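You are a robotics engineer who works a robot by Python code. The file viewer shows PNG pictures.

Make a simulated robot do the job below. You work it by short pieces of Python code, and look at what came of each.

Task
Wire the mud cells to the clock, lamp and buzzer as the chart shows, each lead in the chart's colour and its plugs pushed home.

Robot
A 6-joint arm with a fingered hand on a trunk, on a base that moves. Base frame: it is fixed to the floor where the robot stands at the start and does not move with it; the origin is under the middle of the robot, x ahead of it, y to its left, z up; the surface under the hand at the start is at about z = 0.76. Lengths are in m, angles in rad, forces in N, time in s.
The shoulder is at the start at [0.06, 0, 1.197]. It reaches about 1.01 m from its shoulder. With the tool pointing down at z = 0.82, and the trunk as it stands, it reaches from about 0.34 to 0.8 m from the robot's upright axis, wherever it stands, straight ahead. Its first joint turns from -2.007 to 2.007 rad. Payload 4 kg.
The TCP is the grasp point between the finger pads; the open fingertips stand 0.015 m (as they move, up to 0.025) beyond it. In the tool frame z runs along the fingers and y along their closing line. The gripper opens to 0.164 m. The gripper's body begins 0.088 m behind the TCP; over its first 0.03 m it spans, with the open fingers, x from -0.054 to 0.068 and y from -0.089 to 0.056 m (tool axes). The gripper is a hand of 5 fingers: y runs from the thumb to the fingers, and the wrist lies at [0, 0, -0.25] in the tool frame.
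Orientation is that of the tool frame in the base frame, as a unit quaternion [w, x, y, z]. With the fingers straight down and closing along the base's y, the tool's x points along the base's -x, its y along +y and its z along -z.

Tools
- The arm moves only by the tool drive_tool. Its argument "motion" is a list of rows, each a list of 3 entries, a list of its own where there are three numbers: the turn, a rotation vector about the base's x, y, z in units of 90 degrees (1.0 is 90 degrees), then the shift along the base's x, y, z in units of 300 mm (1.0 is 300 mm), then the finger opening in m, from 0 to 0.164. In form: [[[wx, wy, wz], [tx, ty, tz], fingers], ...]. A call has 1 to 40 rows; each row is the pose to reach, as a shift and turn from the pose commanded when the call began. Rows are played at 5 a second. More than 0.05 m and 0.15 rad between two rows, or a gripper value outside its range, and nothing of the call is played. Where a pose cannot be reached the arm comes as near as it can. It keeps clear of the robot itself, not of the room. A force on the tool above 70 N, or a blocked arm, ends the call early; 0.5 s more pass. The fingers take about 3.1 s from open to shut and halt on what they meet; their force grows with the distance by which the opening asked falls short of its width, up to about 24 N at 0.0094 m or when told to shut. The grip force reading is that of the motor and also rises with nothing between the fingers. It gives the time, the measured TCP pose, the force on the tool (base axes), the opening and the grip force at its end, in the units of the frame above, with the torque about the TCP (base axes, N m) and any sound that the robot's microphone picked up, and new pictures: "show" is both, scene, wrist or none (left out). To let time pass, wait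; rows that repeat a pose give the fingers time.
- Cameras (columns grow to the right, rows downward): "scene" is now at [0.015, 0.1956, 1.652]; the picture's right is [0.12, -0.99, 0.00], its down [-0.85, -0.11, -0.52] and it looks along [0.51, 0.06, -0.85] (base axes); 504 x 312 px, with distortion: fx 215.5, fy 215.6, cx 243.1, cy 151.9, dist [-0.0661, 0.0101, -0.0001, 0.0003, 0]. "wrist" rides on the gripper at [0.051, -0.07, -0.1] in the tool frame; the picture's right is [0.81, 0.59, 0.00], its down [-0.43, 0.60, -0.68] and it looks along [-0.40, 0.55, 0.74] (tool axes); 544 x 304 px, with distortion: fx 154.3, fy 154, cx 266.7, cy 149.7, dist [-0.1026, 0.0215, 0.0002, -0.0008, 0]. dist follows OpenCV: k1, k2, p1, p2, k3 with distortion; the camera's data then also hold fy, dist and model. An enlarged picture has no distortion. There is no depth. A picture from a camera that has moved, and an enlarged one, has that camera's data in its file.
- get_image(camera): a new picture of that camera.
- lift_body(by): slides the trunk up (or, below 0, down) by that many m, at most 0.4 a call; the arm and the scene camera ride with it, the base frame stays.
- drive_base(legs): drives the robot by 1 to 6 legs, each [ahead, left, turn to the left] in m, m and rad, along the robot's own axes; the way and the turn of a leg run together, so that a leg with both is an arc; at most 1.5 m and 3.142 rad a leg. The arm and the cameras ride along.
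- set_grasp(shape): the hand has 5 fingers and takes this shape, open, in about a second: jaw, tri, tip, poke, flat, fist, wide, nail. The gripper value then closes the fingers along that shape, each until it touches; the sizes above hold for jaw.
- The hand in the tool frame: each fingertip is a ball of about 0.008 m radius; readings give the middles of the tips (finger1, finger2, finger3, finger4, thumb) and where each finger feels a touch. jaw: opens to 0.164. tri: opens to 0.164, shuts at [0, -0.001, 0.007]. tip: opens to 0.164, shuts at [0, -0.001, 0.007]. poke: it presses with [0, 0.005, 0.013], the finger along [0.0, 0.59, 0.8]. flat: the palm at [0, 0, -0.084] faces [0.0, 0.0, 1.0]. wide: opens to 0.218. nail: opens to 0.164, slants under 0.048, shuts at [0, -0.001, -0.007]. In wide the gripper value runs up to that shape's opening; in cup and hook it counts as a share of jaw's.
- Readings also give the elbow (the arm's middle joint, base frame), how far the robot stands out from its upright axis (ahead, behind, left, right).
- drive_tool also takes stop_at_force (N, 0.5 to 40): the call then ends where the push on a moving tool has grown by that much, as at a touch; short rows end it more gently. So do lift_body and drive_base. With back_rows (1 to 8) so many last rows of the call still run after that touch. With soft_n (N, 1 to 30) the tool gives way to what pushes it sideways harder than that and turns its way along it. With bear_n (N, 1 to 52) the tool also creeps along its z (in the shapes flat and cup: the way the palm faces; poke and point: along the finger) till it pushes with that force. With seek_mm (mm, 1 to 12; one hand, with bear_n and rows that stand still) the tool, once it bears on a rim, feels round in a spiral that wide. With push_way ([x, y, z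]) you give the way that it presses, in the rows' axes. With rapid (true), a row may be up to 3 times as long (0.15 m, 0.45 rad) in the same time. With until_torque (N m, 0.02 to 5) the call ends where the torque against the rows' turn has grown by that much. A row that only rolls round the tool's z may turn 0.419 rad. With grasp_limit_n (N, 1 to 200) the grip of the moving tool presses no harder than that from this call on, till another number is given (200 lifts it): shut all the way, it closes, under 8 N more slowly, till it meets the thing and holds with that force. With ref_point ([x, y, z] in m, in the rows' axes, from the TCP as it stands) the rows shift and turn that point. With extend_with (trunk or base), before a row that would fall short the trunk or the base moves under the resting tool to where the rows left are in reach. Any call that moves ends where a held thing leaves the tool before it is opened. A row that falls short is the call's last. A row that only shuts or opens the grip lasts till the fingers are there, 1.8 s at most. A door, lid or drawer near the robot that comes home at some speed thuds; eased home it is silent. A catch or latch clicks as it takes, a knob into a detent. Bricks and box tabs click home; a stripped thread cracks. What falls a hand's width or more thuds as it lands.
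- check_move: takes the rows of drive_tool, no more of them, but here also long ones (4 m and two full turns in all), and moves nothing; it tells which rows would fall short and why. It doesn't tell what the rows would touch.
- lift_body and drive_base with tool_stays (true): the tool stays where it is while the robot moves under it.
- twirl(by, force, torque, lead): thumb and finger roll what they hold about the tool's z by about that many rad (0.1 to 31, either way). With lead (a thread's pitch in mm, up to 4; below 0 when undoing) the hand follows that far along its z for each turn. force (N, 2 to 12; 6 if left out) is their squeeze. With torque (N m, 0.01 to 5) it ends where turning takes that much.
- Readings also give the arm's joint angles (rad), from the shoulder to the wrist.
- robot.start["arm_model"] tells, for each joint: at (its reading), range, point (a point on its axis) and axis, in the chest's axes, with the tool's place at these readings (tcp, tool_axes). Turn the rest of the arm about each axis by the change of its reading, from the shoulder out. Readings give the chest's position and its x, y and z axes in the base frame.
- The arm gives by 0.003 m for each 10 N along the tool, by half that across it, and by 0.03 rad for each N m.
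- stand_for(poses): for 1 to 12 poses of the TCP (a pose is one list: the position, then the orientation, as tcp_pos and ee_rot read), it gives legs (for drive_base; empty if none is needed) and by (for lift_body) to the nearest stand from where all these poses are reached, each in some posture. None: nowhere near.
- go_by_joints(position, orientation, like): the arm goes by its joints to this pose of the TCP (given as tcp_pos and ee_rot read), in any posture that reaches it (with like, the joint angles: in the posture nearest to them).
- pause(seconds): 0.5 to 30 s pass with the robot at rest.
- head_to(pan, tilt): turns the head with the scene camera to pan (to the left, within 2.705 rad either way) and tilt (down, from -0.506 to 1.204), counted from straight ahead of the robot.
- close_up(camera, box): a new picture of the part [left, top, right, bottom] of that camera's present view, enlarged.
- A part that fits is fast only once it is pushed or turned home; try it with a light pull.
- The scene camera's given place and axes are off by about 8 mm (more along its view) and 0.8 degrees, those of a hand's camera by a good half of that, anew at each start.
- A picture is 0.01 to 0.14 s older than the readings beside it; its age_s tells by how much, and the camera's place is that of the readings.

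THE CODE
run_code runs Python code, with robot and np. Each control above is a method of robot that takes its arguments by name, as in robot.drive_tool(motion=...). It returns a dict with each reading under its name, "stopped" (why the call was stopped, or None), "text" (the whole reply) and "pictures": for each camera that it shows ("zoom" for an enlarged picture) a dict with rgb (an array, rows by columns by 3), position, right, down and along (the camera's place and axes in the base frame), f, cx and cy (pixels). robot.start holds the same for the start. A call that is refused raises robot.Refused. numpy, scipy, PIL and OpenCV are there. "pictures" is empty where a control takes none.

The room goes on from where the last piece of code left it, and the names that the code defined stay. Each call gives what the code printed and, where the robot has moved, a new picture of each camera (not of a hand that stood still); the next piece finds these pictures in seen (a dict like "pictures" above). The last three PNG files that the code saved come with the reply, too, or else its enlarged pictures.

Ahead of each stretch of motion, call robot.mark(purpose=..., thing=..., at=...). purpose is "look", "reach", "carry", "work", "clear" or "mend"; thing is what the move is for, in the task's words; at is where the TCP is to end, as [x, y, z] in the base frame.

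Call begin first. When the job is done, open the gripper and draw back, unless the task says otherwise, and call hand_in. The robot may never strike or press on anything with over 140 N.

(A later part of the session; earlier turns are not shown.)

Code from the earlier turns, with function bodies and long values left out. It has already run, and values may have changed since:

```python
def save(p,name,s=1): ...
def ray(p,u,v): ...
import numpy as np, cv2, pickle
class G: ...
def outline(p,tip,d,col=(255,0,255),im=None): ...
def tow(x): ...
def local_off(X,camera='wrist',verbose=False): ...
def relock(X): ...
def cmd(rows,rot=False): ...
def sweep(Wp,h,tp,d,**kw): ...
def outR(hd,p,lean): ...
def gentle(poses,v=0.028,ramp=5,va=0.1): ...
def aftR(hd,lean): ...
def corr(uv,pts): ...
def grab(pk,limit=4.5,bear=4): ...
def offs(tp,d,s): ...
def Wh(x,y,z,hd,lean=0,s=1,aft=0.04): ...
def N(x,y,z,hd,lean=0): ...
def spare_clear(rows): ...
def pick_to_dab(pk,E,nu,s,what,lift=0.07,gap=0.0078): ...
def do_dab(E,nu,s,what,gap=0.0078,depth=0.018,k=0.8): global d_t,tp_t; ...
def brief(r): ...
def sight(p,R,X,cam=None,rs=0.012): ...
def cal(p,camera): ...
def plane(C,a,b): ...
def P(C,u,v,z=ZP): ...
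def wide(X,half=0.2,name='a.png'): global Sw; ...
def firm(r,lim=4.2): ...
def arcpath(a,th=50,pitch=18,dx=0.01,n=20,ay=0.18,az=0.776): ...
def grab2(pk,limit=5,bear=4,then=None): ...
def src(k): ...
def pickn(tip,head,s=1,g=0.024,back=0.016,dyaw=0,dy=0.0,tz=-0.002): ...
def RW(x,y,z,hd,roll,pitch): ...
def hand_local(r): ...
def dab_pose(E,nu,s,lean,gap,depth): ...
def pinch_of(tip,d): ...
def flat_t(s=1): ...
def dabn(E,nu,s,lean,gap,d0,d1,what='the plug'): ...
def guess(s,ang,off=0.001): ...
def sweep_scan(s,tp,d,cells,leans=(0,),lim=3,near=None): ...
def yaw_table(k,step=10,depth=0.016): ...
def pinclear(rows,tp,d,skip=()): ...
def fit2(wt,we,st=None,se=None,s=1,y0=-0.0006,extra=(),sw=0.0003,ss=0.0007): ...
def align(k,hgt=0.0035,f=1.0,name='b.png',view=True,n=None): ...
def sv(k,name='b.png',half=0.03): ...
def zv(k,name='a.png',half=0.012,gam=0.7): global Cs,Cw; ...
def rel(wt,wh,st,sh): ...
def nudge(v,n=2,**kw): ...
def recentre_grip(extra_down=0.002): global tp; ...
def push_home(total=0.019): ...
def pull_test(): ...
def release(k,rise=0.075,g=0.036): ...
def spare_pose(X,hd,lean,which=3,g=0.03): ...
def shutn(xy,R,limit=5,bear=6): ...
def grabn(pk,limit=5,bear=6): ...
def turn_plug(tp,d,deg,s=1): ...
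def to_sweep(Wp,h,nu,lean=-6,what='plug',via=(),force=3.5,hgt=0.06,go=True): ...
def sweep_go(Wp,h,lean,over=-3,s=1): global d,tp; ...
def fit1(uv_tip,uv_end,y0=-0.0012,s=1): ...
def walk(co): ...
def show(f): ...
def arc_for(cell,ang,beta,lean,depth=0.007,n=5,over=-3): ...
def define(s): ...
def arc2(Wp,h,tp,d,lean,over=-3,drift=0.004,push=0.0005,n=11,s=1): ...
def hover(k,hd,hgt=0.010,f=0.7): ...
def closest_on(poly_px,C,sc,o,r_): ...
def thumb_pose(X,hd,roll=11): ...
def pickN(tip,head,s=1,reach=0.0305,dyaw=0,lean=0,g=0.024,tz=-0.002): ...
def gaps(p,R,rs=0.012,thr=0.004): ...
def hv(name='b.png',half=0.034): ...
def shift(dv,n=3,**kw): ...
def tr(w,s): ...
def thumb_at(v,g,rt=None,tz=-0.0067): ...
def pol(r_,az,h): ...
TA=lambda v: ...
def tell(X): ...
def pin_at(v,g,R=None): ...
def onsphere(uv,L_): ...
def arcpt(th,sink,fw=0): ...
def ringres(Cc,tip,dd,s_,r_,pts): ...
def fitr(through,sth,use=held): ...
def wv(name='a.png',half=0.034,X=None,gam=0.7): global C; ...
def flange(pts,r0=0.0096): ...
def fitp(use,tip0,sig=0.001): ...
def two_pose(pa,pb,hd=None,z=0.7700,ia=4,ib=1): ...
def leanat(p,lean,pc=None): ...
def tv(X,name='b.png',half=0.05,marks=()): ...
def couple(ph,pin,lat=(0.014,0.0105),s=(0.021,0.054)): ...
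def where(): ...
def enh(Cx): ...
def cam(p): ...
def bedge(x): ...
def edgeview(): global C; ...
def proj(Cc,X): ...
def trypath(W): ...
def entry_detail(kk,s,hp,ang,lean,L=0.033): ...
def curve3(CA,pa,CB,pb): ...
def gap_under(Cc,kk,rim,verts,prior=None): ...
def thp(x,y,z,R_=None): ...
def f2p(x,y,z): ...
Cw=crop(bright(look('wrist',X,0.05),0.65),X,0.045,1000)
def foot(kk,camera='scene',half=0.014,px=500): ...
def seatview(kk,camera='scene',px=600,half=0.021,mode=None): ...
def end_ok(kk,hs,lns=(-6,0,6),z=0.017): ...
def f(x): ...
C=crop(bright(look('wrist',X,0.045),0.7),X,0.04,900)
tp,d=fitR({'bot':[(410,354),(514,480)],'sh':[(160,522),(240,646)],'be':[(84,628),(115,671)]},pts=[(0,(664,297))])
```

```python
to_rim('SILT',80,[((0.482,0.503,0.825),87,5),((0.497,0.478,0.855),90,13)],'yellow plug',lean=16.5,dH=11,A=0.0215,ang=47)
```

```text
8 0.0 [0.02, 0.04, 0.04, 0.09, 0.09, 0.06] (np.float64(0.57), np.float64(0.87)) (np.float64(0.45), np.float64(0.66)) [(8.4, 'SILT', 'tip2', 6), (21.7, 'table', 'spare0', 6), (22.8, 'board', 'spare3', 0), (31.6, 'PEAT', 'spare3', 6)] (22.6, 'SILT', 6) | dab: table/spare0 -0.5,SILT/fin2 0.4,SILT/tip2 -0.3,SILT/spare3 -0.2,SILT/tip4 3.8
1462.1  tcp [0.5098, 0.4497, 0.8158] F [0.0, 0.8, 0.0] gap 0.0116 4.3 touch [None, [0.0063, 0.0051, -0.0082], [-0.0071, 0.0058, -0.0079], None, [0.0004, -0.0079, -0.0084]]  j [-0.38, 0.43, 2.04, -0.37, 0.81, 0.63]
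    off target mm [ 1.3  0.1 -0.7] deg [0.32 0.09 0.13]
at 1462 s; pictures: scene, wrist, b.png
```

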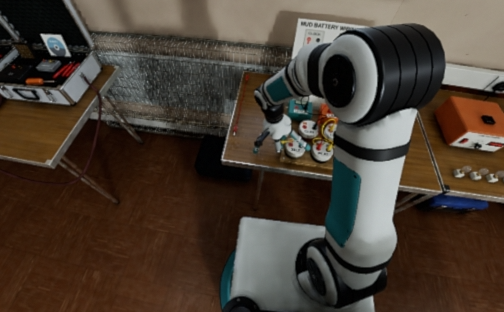

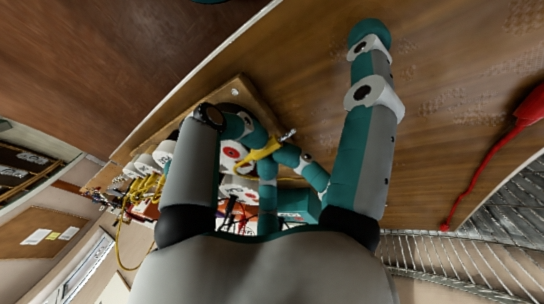

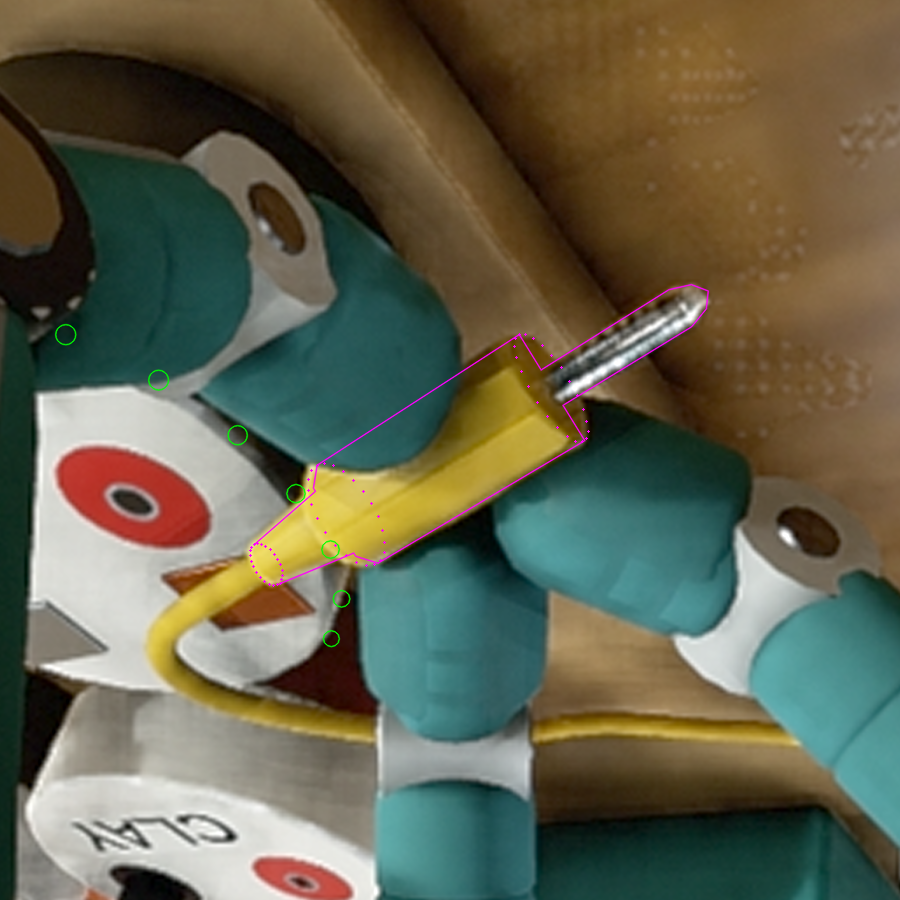

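```python
dab_now(A=0.0205,inward=0.001,ang=48)
```

```text
table/spare0 -3.4,SILT/fin2 -0.8,SILT/tip2 -1.7,SILT/spare3 -0.6,SILT/tip4 2.3
1464.5  tcp [0.5083, 0.4405, 0.7963] F [0.1, 0.8, 0.0] gap 0.0117 3.0 touch [None, [0.0061, 0.004, -0.006], [-0.0092, 0.0068, -0.009], None, [0.0008, -0.0077, -0.009]]  j [-0.37, 0.46, 2.06, -0.4, 0.76, 0.66]
    off target mm [1.2 0.6 0.8] deg [ 0.24 -0.07  0.3 ]
at 1465 s; pictures: scene, wrist, b.png
```

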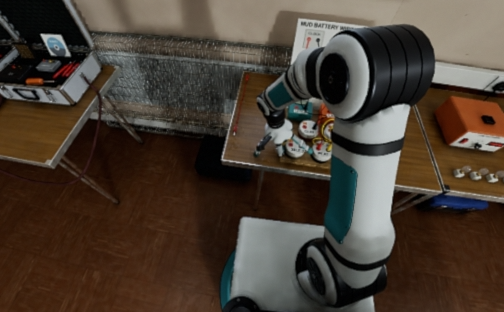

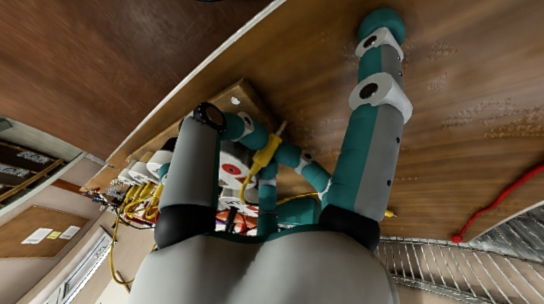

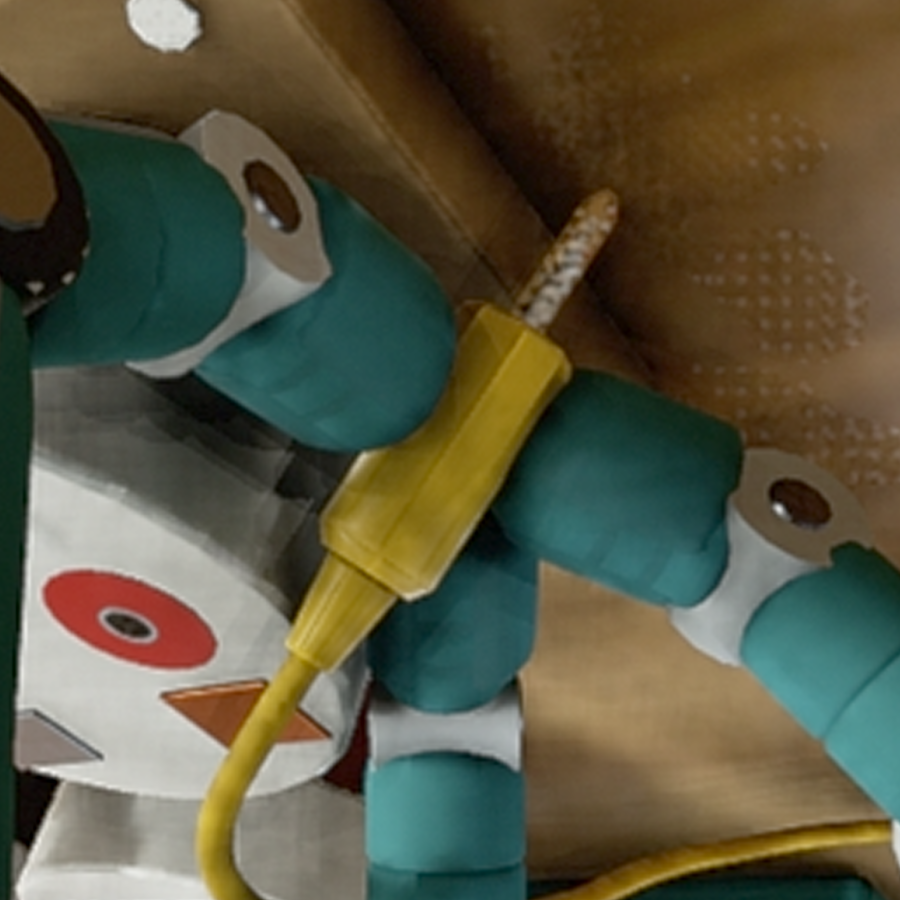

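```python
tp,d=fitR({'bot':[(458,306),(571,370)],'sh':[(321,524),(432,594)],'bb':[(329,550),(399,597)],'be':[(287,644),(333,671)]},pts=[(0,(610,190))])
k='CLAY+'
pose_scan((21,28),(98,102,106,110))
to_hole2(104,21,[((0.525,0.44,0.872),90,19),((0.565,0.41,0.882),89,21),((0.592,0.37,0.876),88,21)],'yellow plug to CLAY+',h=0.006,out=0.005,rise=0.045,last=((0,0.005,0.014),))
```

```text
tip [ 0.0242 -0.0055  0.0122] down 40.4 side -7.2 pinch [-0.0002 -0.0015 -0.0086] reach 0.0324 offs -0.0 rms 1.32 tips [np.float64(0.0142), np.float64(0.0126), np.float64(0.0118)]
lean 21 slant 61 98(h83): 5 pCLAY-/tip2, up 14 CLAY/tip1, see 4 | 102(h87): 6 pCLAY-/tip2, up 14 CLAY/tip1, see 7 | 106(h91): 7 pLOAM+/spare3, up 12 pLOAM+/spare3, see 10 | 110(h95): 2 pLOAM+/spare3, up 7 pLOAM+/spare3, see 13
lean 28 slant 67 98(h79): 6 pCLAY-/tip2, up 13 CLAY/fin1, see -6 | 102(h83): 8 pCLAY-/tip2, up 13 CLAY/tip1, see -3 | 106(h87): 9 pCLAY-/tip2, up 13 CLAY/tip1, see 0 | 110(h91): 11 pCLAY-/tip2, up 13 CLAY/tip1, see 2
12 0.0 [0.04, 0.04, 0.05, 0.01, 0.06, 0.03] (np.float64(0.79), np.float64(1.02)) (np.float64(0.46), np.float64(0.66)) [(7.4, 'plug CLAY-', 'tip2', 8), (14.8, 'plug LOAM+', 'spare3', 8), (22.1, 'CLAY', 'tip1', 8), (29.5, 'plug LOAM-', 'spare3', 8)] (35.4, 'SILT', 0) | end:  [0.6007 0.3376 0.8471]
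1467.6  tcp [0.6019, 0.3383, 0.8466] F [0.3, 1.1, -0.7] gap 0.0116 2.8 touch [None, [0.0065, 0.0052, -0.0075], [-0.0049, 0.006, -0.011], None, [0.0009, -0.0068, -0.0089]]  j [-0.15, 0.52, 1.8, -0.45, 0.93, 0.46]
    off target mm [ 1.2  0.7 -0.5] deg [0.3  0.02 0.04]
at 1468 s; pictures: scene, wrist, a.png, b.png
```

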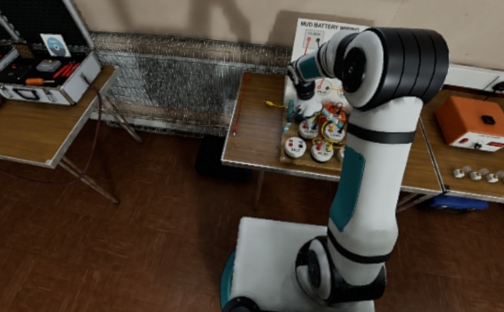

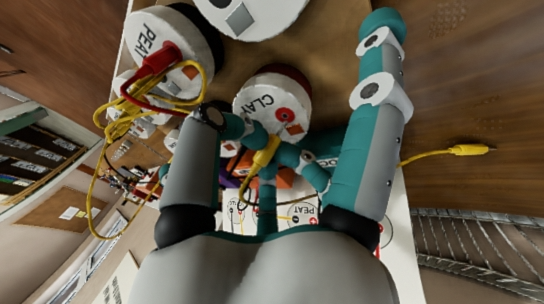

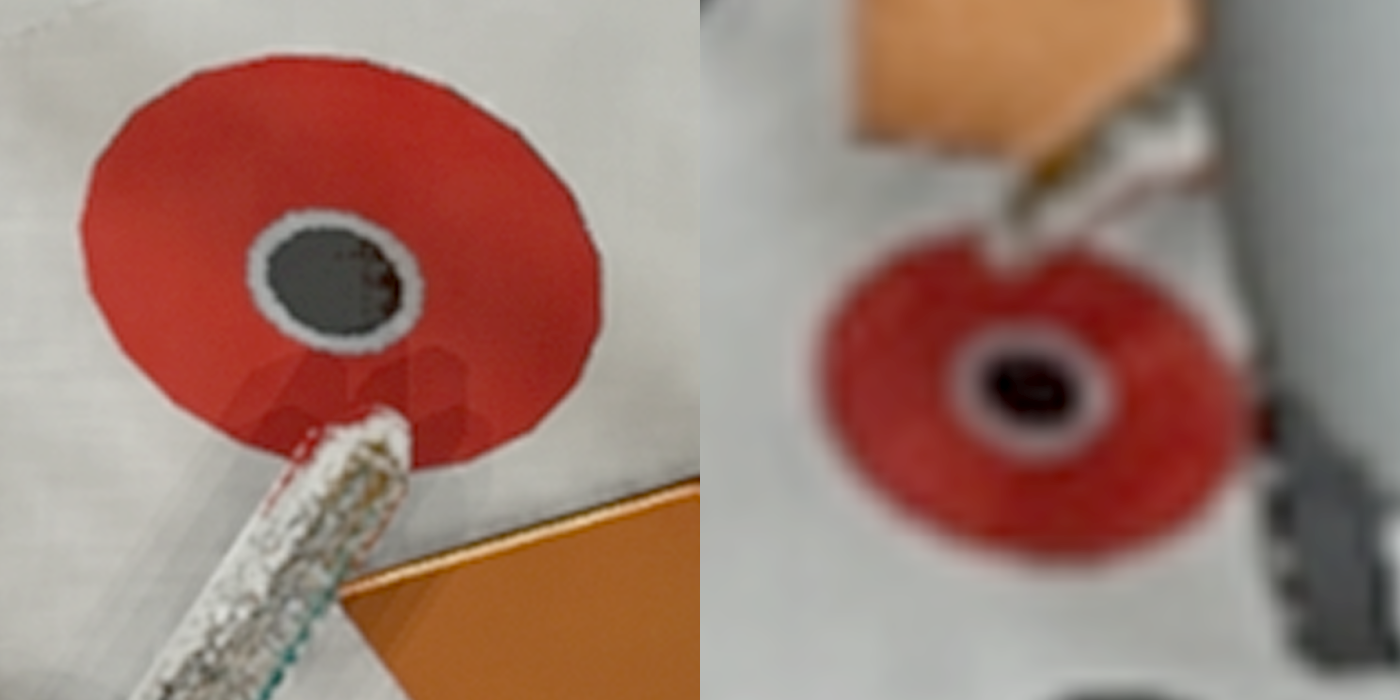

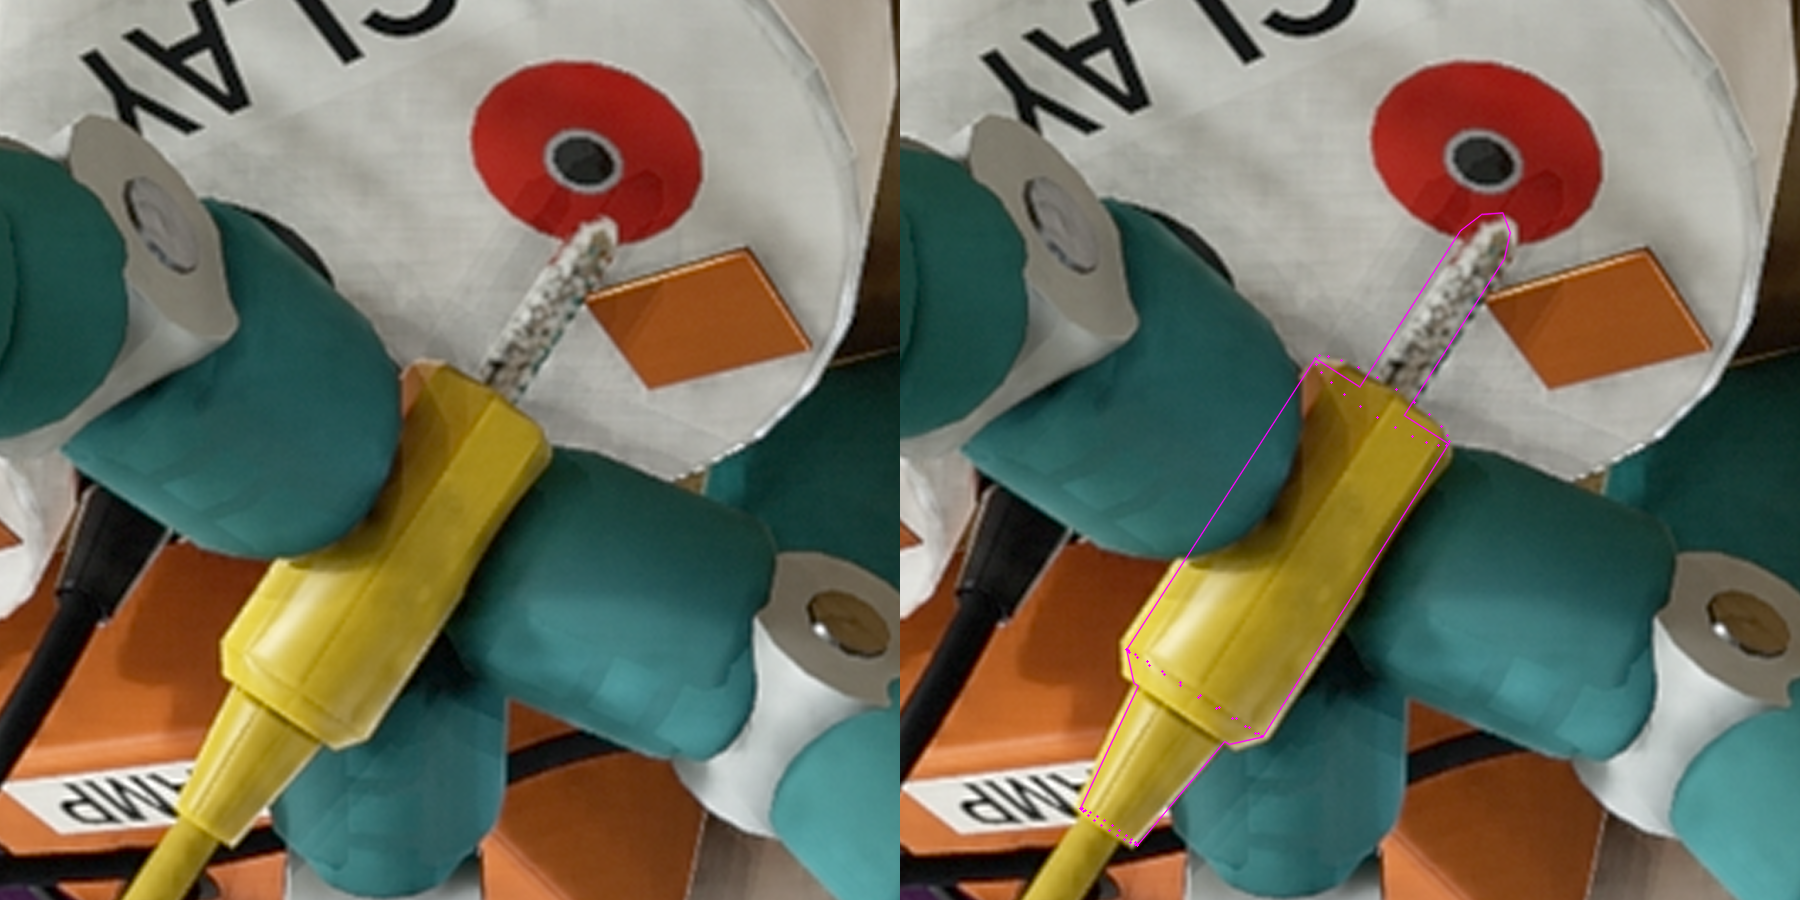

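```python
tp,d=fitR({'bot':[(412,362),(550,448)],'sh':[(222,646),(368,738)],'bb':[(236,686),(322,741)],'be':[(178,806),(234,846)]},pts=[(0,(610,222))])
save(outline(C,tow(tp),G.R.apply(d)),'b.png')
e=offset((396,415),(335,281),(1000,256),(1031,389))
print(G.R.apply(d))
```

```text
tip [ 0.0242 -0.0044  0.0124] down 41.6 side -5.0 pinch [ 0.0001 -0.0016 -0.0089] reach 0.0323 offs -0.8 rms 1.08 tips [np.float64(0.0123), np.float64(0.0132), np.float64(0.0118)]
   model on the ray [2.5 2.3 5.4] off the ray 0.1 slant 61.9
tip - hole mm [2.14 2.75 5.97] miss 0.01 model [2.3 0.7 5.4]
   e [2.4 1.9 6.8]
[-0.0818  0.4643 -0.8819]
at 1468 s; pictures: b.png
```

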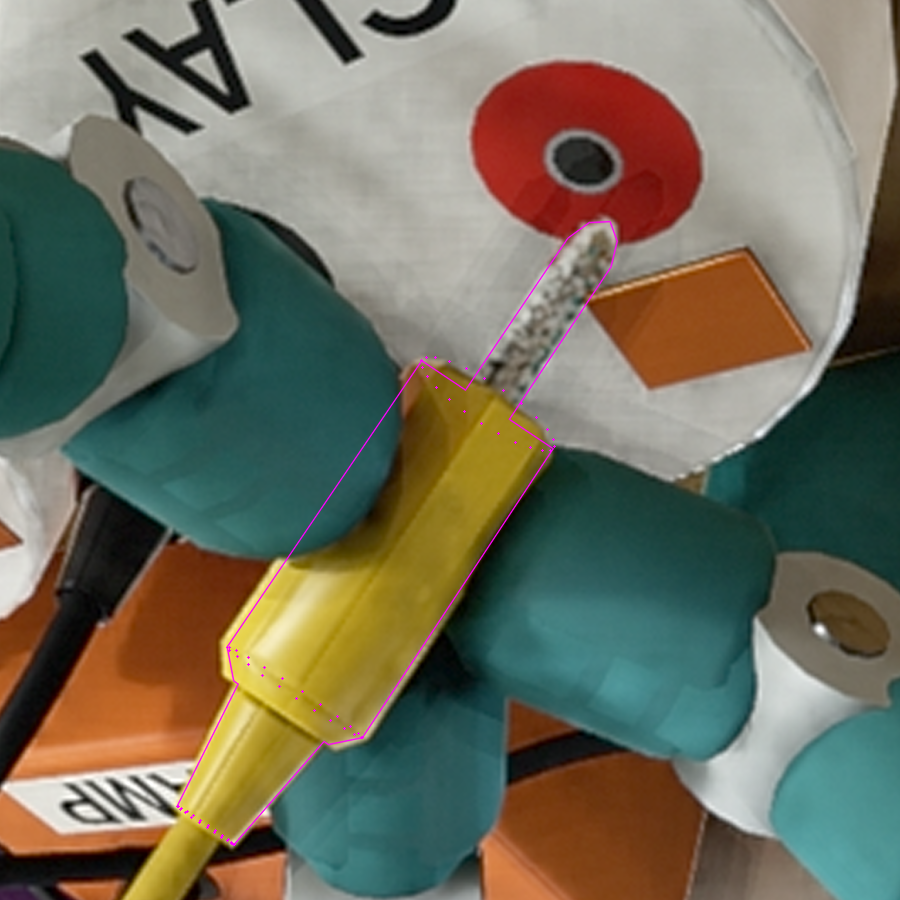

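```python
define('''
def over5(e,what,more=7.0,h=0.0022):
    """leans further and brings the pin's end just over the mouth"""
    global Harm
    w=G.R.apply(d);u=unit(w*[1,1,0]);a=cur();pe=tp-d*0.0013;T=a[0]+a[1].apply(pe);Harm=tow(pe)-e
    Rm=lambda f: Rot.from_rotvec(np.cross(UP,u)*np.radians(more*f))*a[1]
    m=UP*h;xs=[(e+(m-e)*np.array([0.6,0.6,0.3]),0.5),(m+UP*0.001,1),(m,1),(m,1)]
    ent=[(T+x-e-Rm(f).apply(pe),Rm(f),0.0) for x,f in xs]
    G.spare='now';w=worst(ent,rs=0.012);print('   ',w[:3])
    if w[0][0]<1.5: print('NOT MOVED');return
    robot.mark(purpose='carry',thing=what+' into '+k.replace('-','−'),at=[float(v) for v in ent[-1][0]])
    r=play(ent,stop_at_force=3);print('   by the arm',((tow(pe)-Harm)*1000).round(1));zv(k,'a.png');return r
def down5(e,what,z=None,fwd=0.0003):
    """straight down into the mouth from e"""
    w=G.R.apply(d);u=unit(w*[1,1,0]);a=cur();th=np.degrees(np.arcsin(-w[2]))
    z=np.interp(th,[50,60,70,80],[-0.0008,-0.0017,-0.0026,-0.0036]) if z is None else z
    s=-e*[1,1,0];t=u*fwd+UP*z-e
    rows=[(a[0]+x,a[1],0.0) for x in (s-u*0.0002,(s+t)/2,t,t,t)]
    robot.mark(purpose='carry',thing=what+' into '+k.replace('-','−'),at=[float(v) for v in rows[-1][0]])
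    r=play(rows,stop_at_force=3);print('   ',r.get('mean force'),'by the arm',((tow(tp-d*0.0013)-Harm)*1000).round(1));zv(k,'a.png');wv('b.png');return r
''')
over5(e,'yellow plug',more=7)
```

```text
[(6.5, 'plug CLAY-', 'tip2', 1), (18.0, 'CLAY', 'fin1', 2), (18.0, 'board', 'spare0', 2)]
1468.6  tcp [0.6, 0.3383, 0.8454] F [-0.2, -0.1, -0.3] gap 0.0116 3.4 touch [None, [0.0065, 0.0041, -0.0069], [-0.0051, 0.0068, -0.0116], None, [0.0014, -0.0081, -0.0089]]  j [-0.2, 0.55, 1.81, -0.59, 0.96, 0.61]
    off target mm [2.1 0.2 0.8] deg [0.46 0.1  0.26]
   by the arm [ 0.9 -0.4  3.6]
at 1469 s; pictures: scene, wrist, a.png
```

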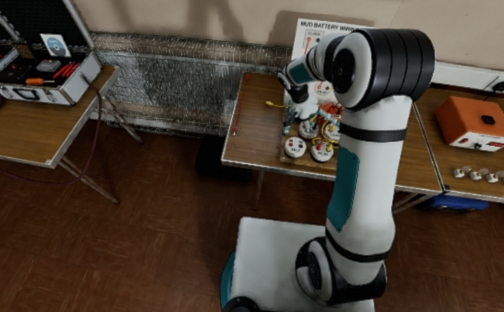

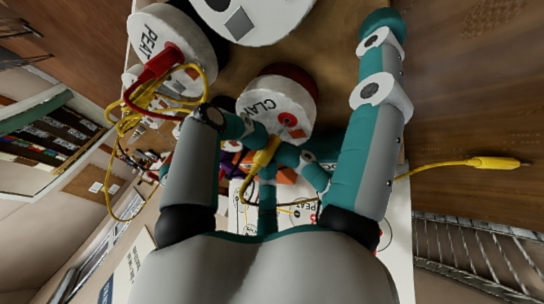

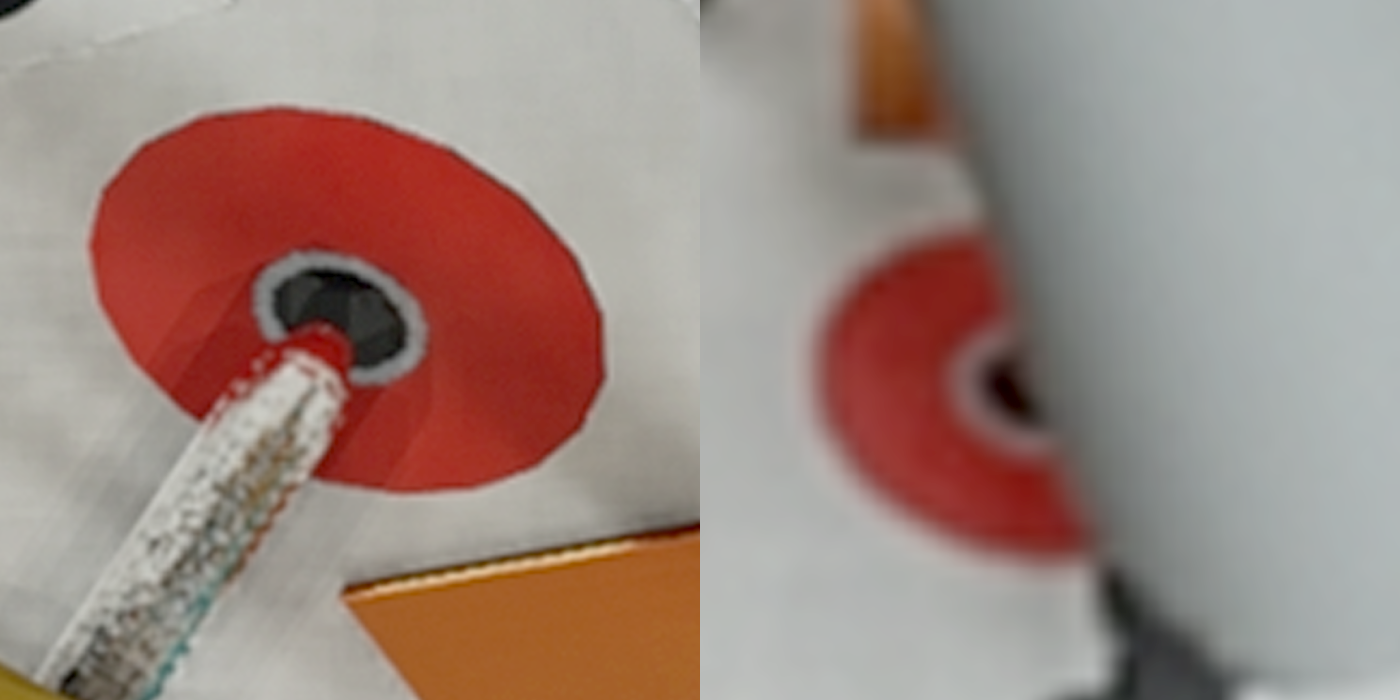

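```python
e1=offset((332,330),(340,318))
pe=tp-d*0.0013;ea=tow(pe)-Harm;print(ea*1000)
# the point of the ray at the height that the arm gives
o,dr=ray(Cw,332,330);Hw=P(Cw,340,318,0.821);zt=ea[2]+G.R.apply(d)[2]*0.0013
m=o+dr*((0.821+zt-o[2])/dr[2])-Hw;print((m-G.R.apply(d)*0.0013)*1000,dr)
```

```text
model on the ray [-1.2  1.2  2. ] off the ray 0.2 slant 68.7
   e [-1.1  0.7  3.3]
[ 0.8836 -0.4278  3.596 ]
[-1.3362  1.0234  3.596 ] [ 0.4999 -0.5761 -0.6467]
at 1469 s; pictures: none, as the robot has not moved
```

```python
define('''
def flange(Cc,H0,red=True,R=0.00925,show_=None):
    """centre of the flange in 3-D from its outline (the arm's reading as the frame)"""
    from scipy.ndimage import map_coordinates
    im=gaussian_filter(Cc['rgb'].astype(float),(1.2,1.2,0))
    s=(im[...,0]-im[...,1]) if red else -im.mean(2)
    pts=[]
    for an in np.radians(np.arange(0,360,2.5)):
        rr=np.linspace(0.0078,0.0107,59);uv=proj(Cc,H0+np.outer(rr,[np.cos(an),np.sin(an),0]))
        v=map_coordinates(s,[uv[:,1],uv[:,0]],order=1);a,b=v[:8].mean(),v[-8:].mean()
        if a-b<(45 if red else 60) or v[-8:].std()>6 or v[:8].std()>10: continue
        i=np.argmax(v<(a+b)/2)
        if i<1: continue
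        f=(v[i-1]-(a+b)/2)/(v[i-1]-v[i]);pts.append(uv[i-1]+(uv[i]-uv[i-1])*f)
    pts=np.array(pts);O=[ray(Cc,*p_) for p_ in pts];o=O[0][0];D=np.array([x[1] for x in O])
    def f(c): Q=o+D*((c[2]-o[2])/D[:,2])[:,None];return (np.linalg.norm(Q[:,:2]-c[:2],axis=1)-R)*1000
    so=least_squares(f,H0,x_scale=1e-3,loss='soft_l1',f_scale=0.08)
    print('   flange',len(pts),((so.x-SOCK[k])*1000).round(2),'rms',np.std(so.fun).round(3));return so.x
''')
F0=flange(C,P(C,585,160,0.821))
F1=flange(Cw,P(Cw,340,318,0.821))
print((F1-F0)*1000)
```

```text
flange 134 [ 0.01 -1.77 -0.95] rms 0.048
   flange 131 [ 0.2  -1.23  1.46] rms 0.037
[0.193  0.5345 2.4111]
at 1469 s; pictures: none, as the robot has not moved
```

```python
define('''
def off5(wt,wh,red=True,Cc=None):
    Cc=Cc or Cw
    F=flange(Cc,P(Cc,*wh,0.821),red);o,dr=ray(Cc,*wt);t=tow(tp);m=o+dr*((t-o)@dr)
    e=m-G.R.apply(d)*0.0013-F;print('   tip',((m-F)*1000).round(1),'off the ray',(np.linalg.norm(m-t)*1000).round(1),'e',(e*1000).round(1),'slant',np.degrees(np.arcsin(-G.R.apply(d)[2])).round(1));return e
''')
e=off5((332,330),(340,318))
```

```text
flange 131 [ 0.2  -1.23  1.46] rms 0.037
   tip [ 0.3 -0.4  0.5] off the ray 0.2 e [ 0.4 -0.9  1.8] slant 68.7
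at 1469 s; pictures: none, as the robot has not moved
```

```python
down5(e,'yellow plug')
```

```text
1469.8  tcp [0.5983, 0.3402, 0.8416] F [-0.3, 0.1, 0.8] gap 0.0115 2.8 touch [None, [0.0054, 0.0044, -0.005], [-0.0041, 0.0055, -0.011], None, [0.0019, -0.0072, -0.0093]]  j [-0.21, 0.55, 1.81, -0.59, 0.96, 0.61]
    off target mm [0.9 0.9 1.3] deg [0.46 0.1  0.26]
    [0.07, -0.15, 0.52] by the arm [-0.8  1.5 -0.2]
at 1470 s; pictures: scene, wrist, a.png, b.png
```

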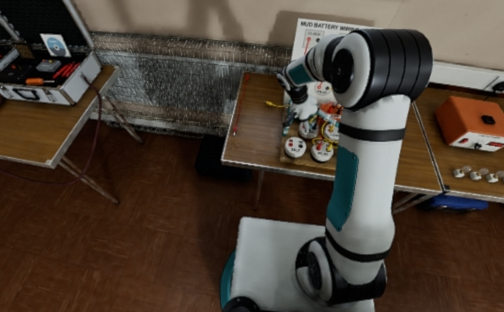

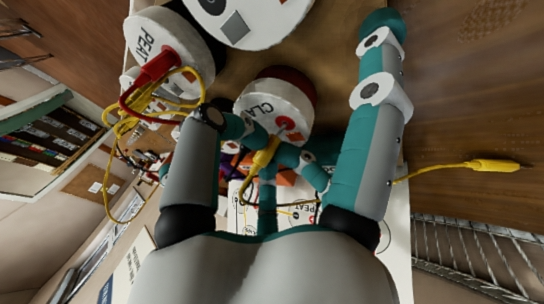

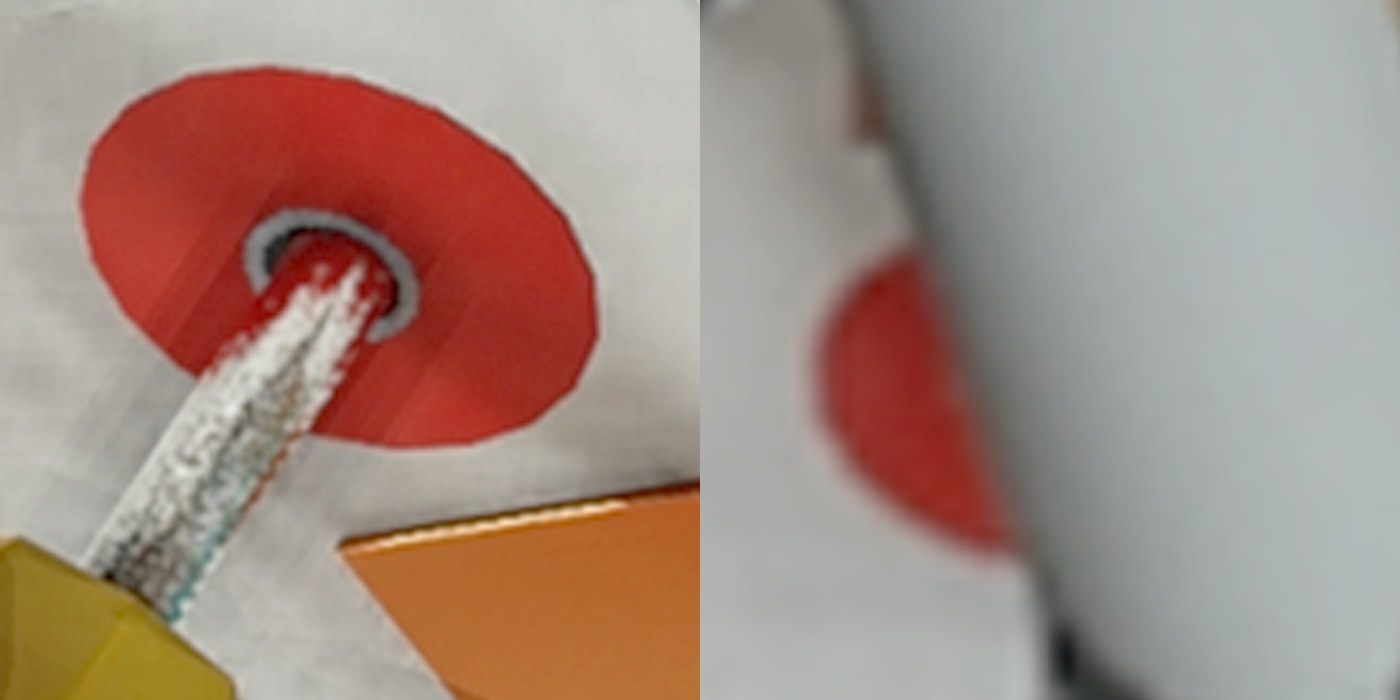

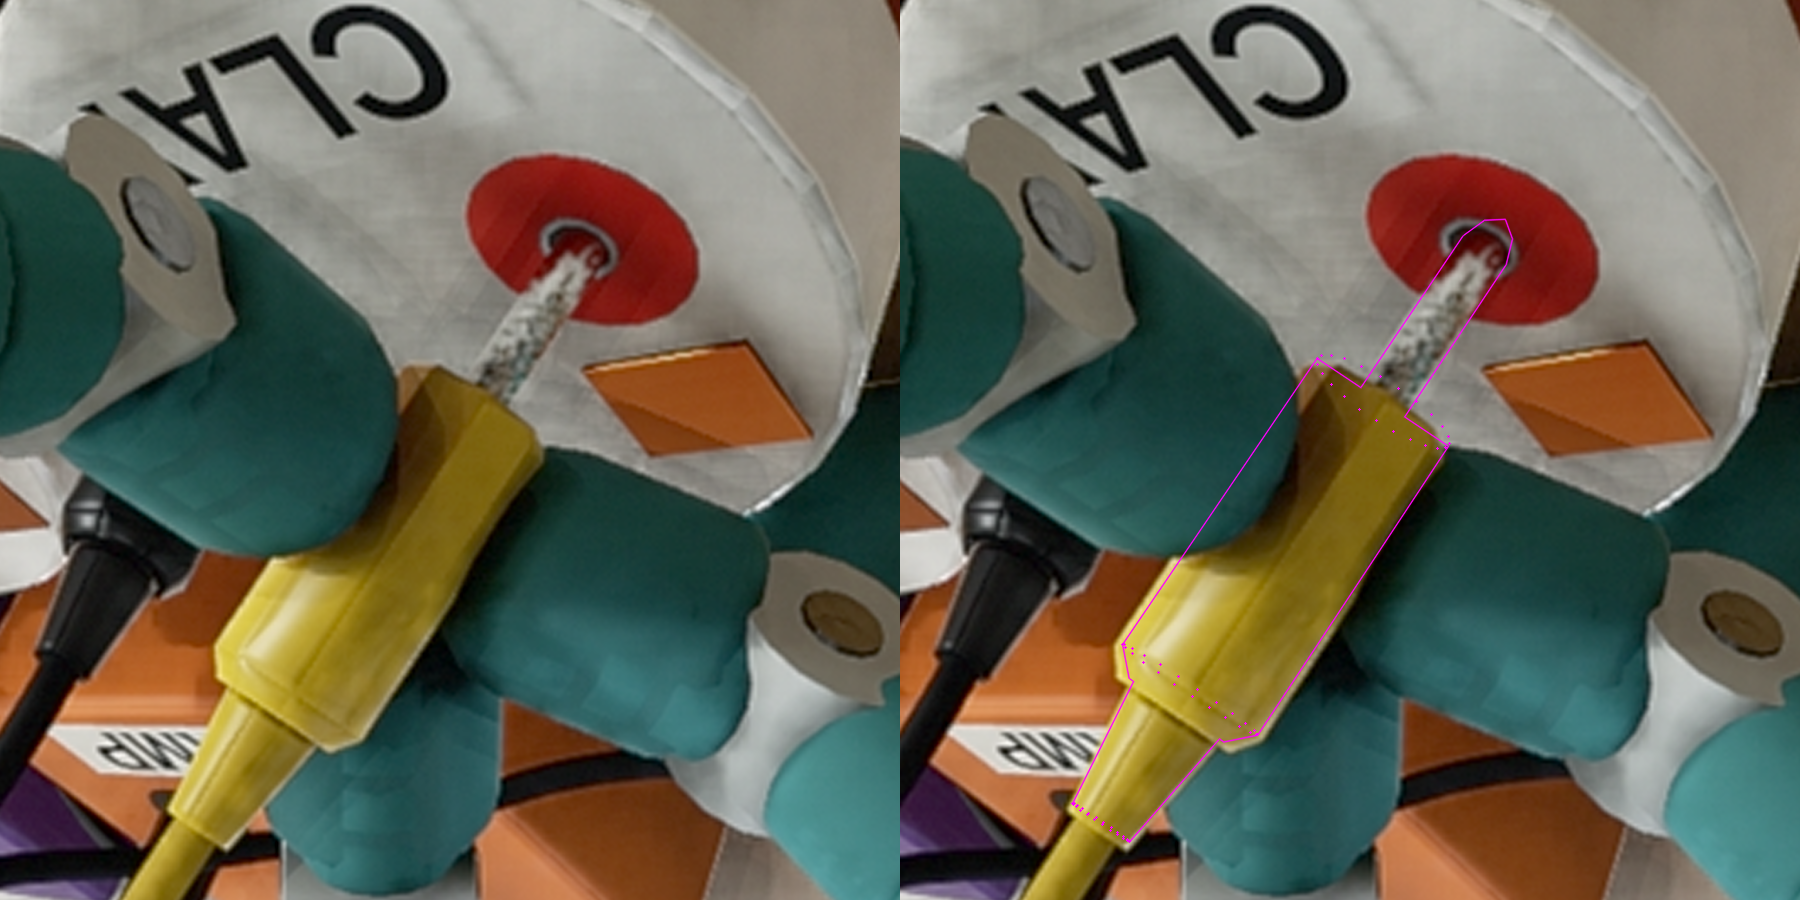

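```python
F=flange(Cw,P(Cw,331,276,0.821))
t3,d3=fitR({'bot':[(406,366),(542,450)],'sh':[(216,648),(362,741)],'bb':[(230,688),(316,743)],'be':[(169,808),(225,848)]},pts=[(0.008,(548,305))])
print((tow(t3)-F)*1000,(tow(tp)-F)*1000,G.R.apply(d3),(tow(pinch_of(t3,d3))-F)*1000)
```

```text
flange 132 [-1.55 -0.48  1.37] rms 0.034
tip [ 0.0242 -0.0046  0.0119] down 41.0 side -5.5 pinch [ 0.0002 -0.0015 -0.009 ] reach 0.032 offs -0.8 rms 1.0 tips [np.float64(0.0123), np.float64(0.0131), np.float64(0.0118)]
[ 0.3642  1.0486 -2.5771] [ 0.5629  0.7941 -3.0905] [-0.073   0.367  -0.9274] [  2.6992 -10.6833  27.0708]
at 1470 s; pictures: none, as the robot has not moved
```

```python
tp,d=t3,d3
stand3(83,z1=-0.005,dg=0.0012)
```

```text
0.0103 [(8.6, 'plug CLAY-', 'tip2', 0), (13.0, 'CLAY', 'fin1', 3), (14.5, 'board', 'spare0', 0)]
1471.7  tcp [0.597, 0.3488, 0.8414] F [0.4, -1.1, 0.8] gap 0.0117 2.1 touch [None, [0.0038, 0.006, -0.007], None, None, [0.002, -0.0063, -0.0076]]  j [-0.22, 0.55, 1.81, -0.59, 0.96, 0.62]
    off target mm [1.2 1.6 2. ] deg [0.38 0.03 0.28]
    [0.48, -0.41, 0.53] [[0.1018, -0.0331, -0.003], [0.0071, 0.0112, -0.0082], [-0.0077, 0.0096, -0.0083], [-0.1046, -0.0333, -0.0045], [0.0005, -0.0124, -0.0098]]
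at 1472 s; pictures: scene, wrist, a.png
```

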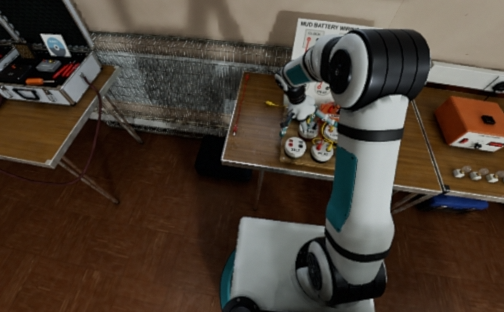

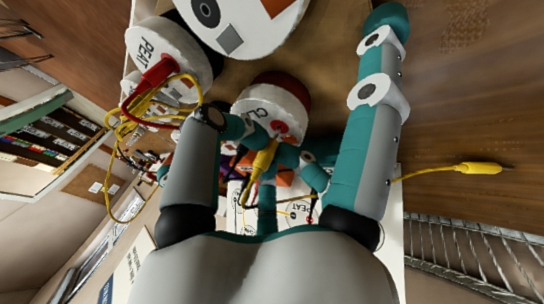

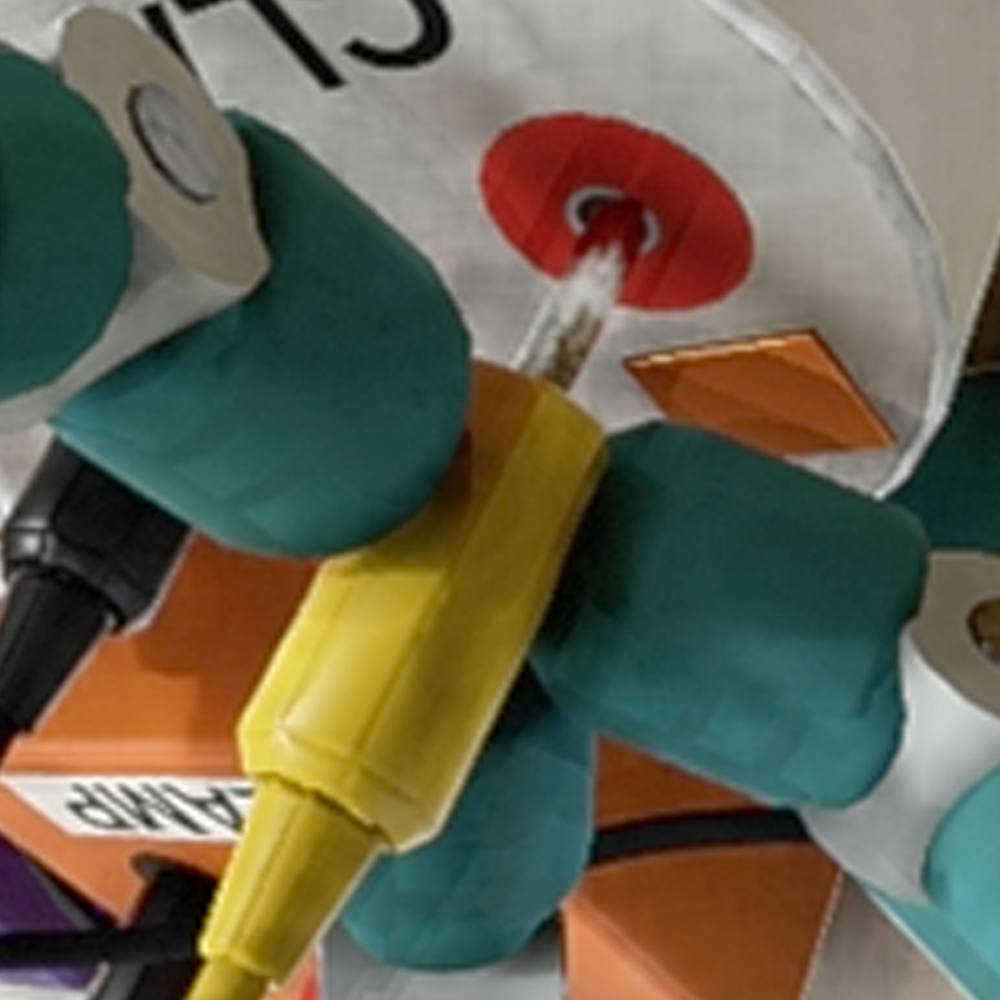

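```python
Hh=flange(C,P(C,614,222,0.821))
rg={'bot':[(606,440)],'sh':[(240,740),(440,830)],'bb':[(260,782),(384,846)],'be':[(202,950),(282,988)]}
pa_,ax=fitH(rg,depth=0.004)
q,s_=where();print((pa_+ax*s_-Hh)*1000, (tow(np.array([0,-0.001,-0.0088]))-Hh)*1000)
```

```text
flange 132 [-0.17 -0.5   1.09] rms 0.045
depth -1.3 lean 6.5 toward 147.0 axis [-0.095  0.062  0.994] rms 0.68
axis at the tips (tool) [ 5.  -3.8 -7.8] reach 22.6
[-2.1876  1.6945 23.7866] [ 0.5496 -2.2962 27.0426]
at 1472 s; pictures: b.png
```

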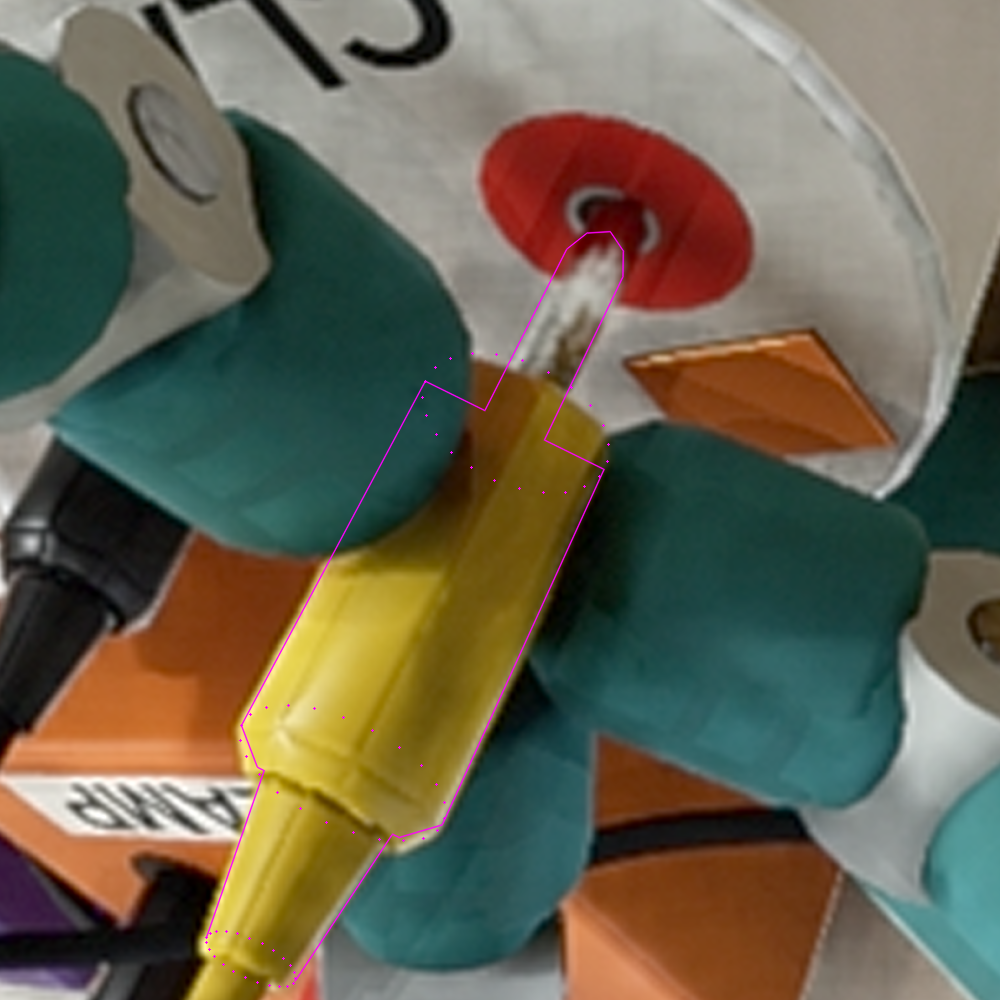

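```python
pa_,ax=fitT(rg,depth=0.004,c0=(0.001,-0.001,-0.009))
q,s_=where()
```

```text
depth 1.0 lean 3.4 toward -93.0 axis [-0.003 -0.06   0.998] rms 0.79 [ 1.6  1.3  1.1 -0.4 -0.3  0.8 -0.3  0.1 -0.8 -0.  -0.8  0.4  0.6] pinch [ 0.6 -1.3 26.8]
axis at the tips (tool) [ 1.7 -1.5 -7.8] reach 26.4
at 1472 s; pictures: b.png
```

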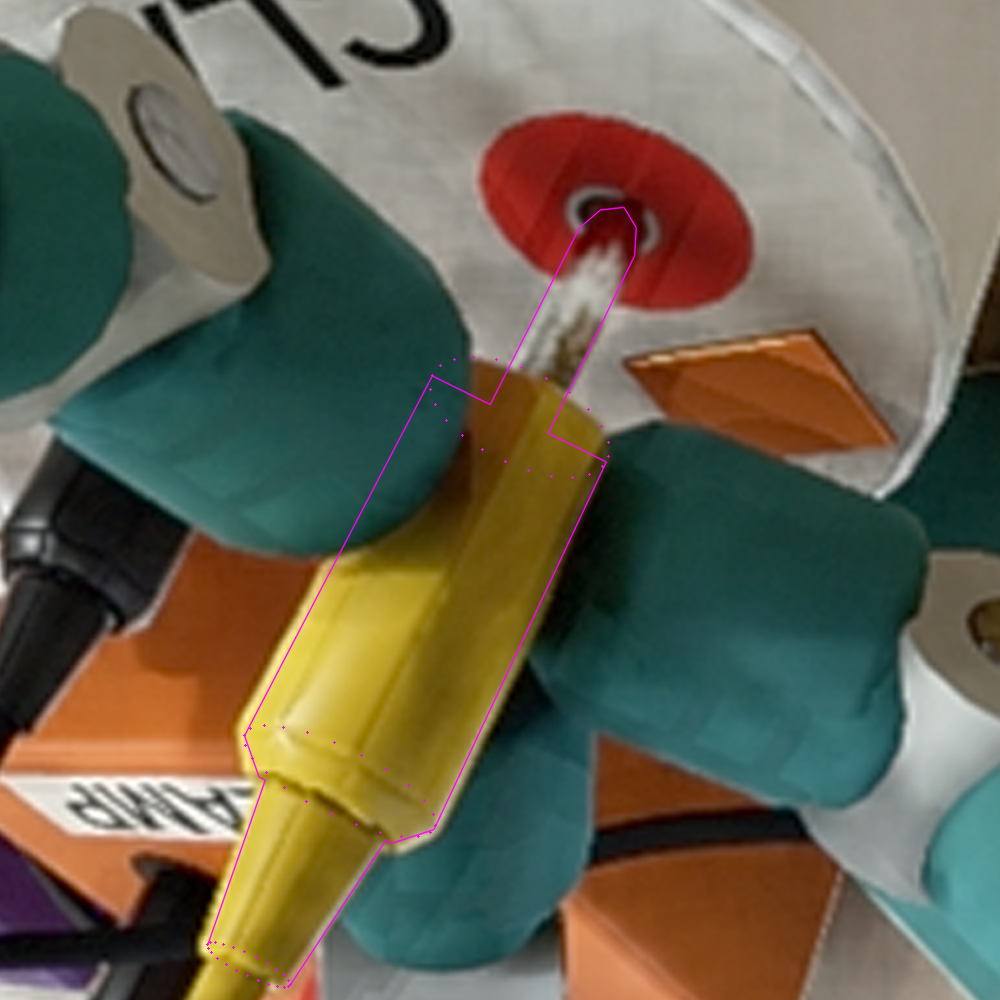

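```python
start3((-0.0004,0.0012,0),down=0.0068)
```

```text
[(6.0, 'board', 'spare0', 6), (6.4, 'CLAY', 'fin1', 6)]
1474.0  tcp [0.597, 0.3488, 0.832] F [0.0, -0.6, 1.7] gap 0.01 8.5 touch [None, [0.0043, 0.0061, -0.0079], [-0.0028, 0.0058, -0.0095], None, [0.0001, -0.0078, -0.0079]]  j [-0.22, 0.56, 1.82, -0.59, 0.95, 0.64]
    off target mm [ 1.6  0.4 -0.6] deg [0.38 0.03 0.28]
    [1.17, -0.28, 1.5] [[0.0071, 0.0101, -0.0075], [-0.0063, 0.0092, -0.0096], [0.0001, -0.0108, -0.0096]]
at 1474 s; pictures: scene, wrist, a.png
```

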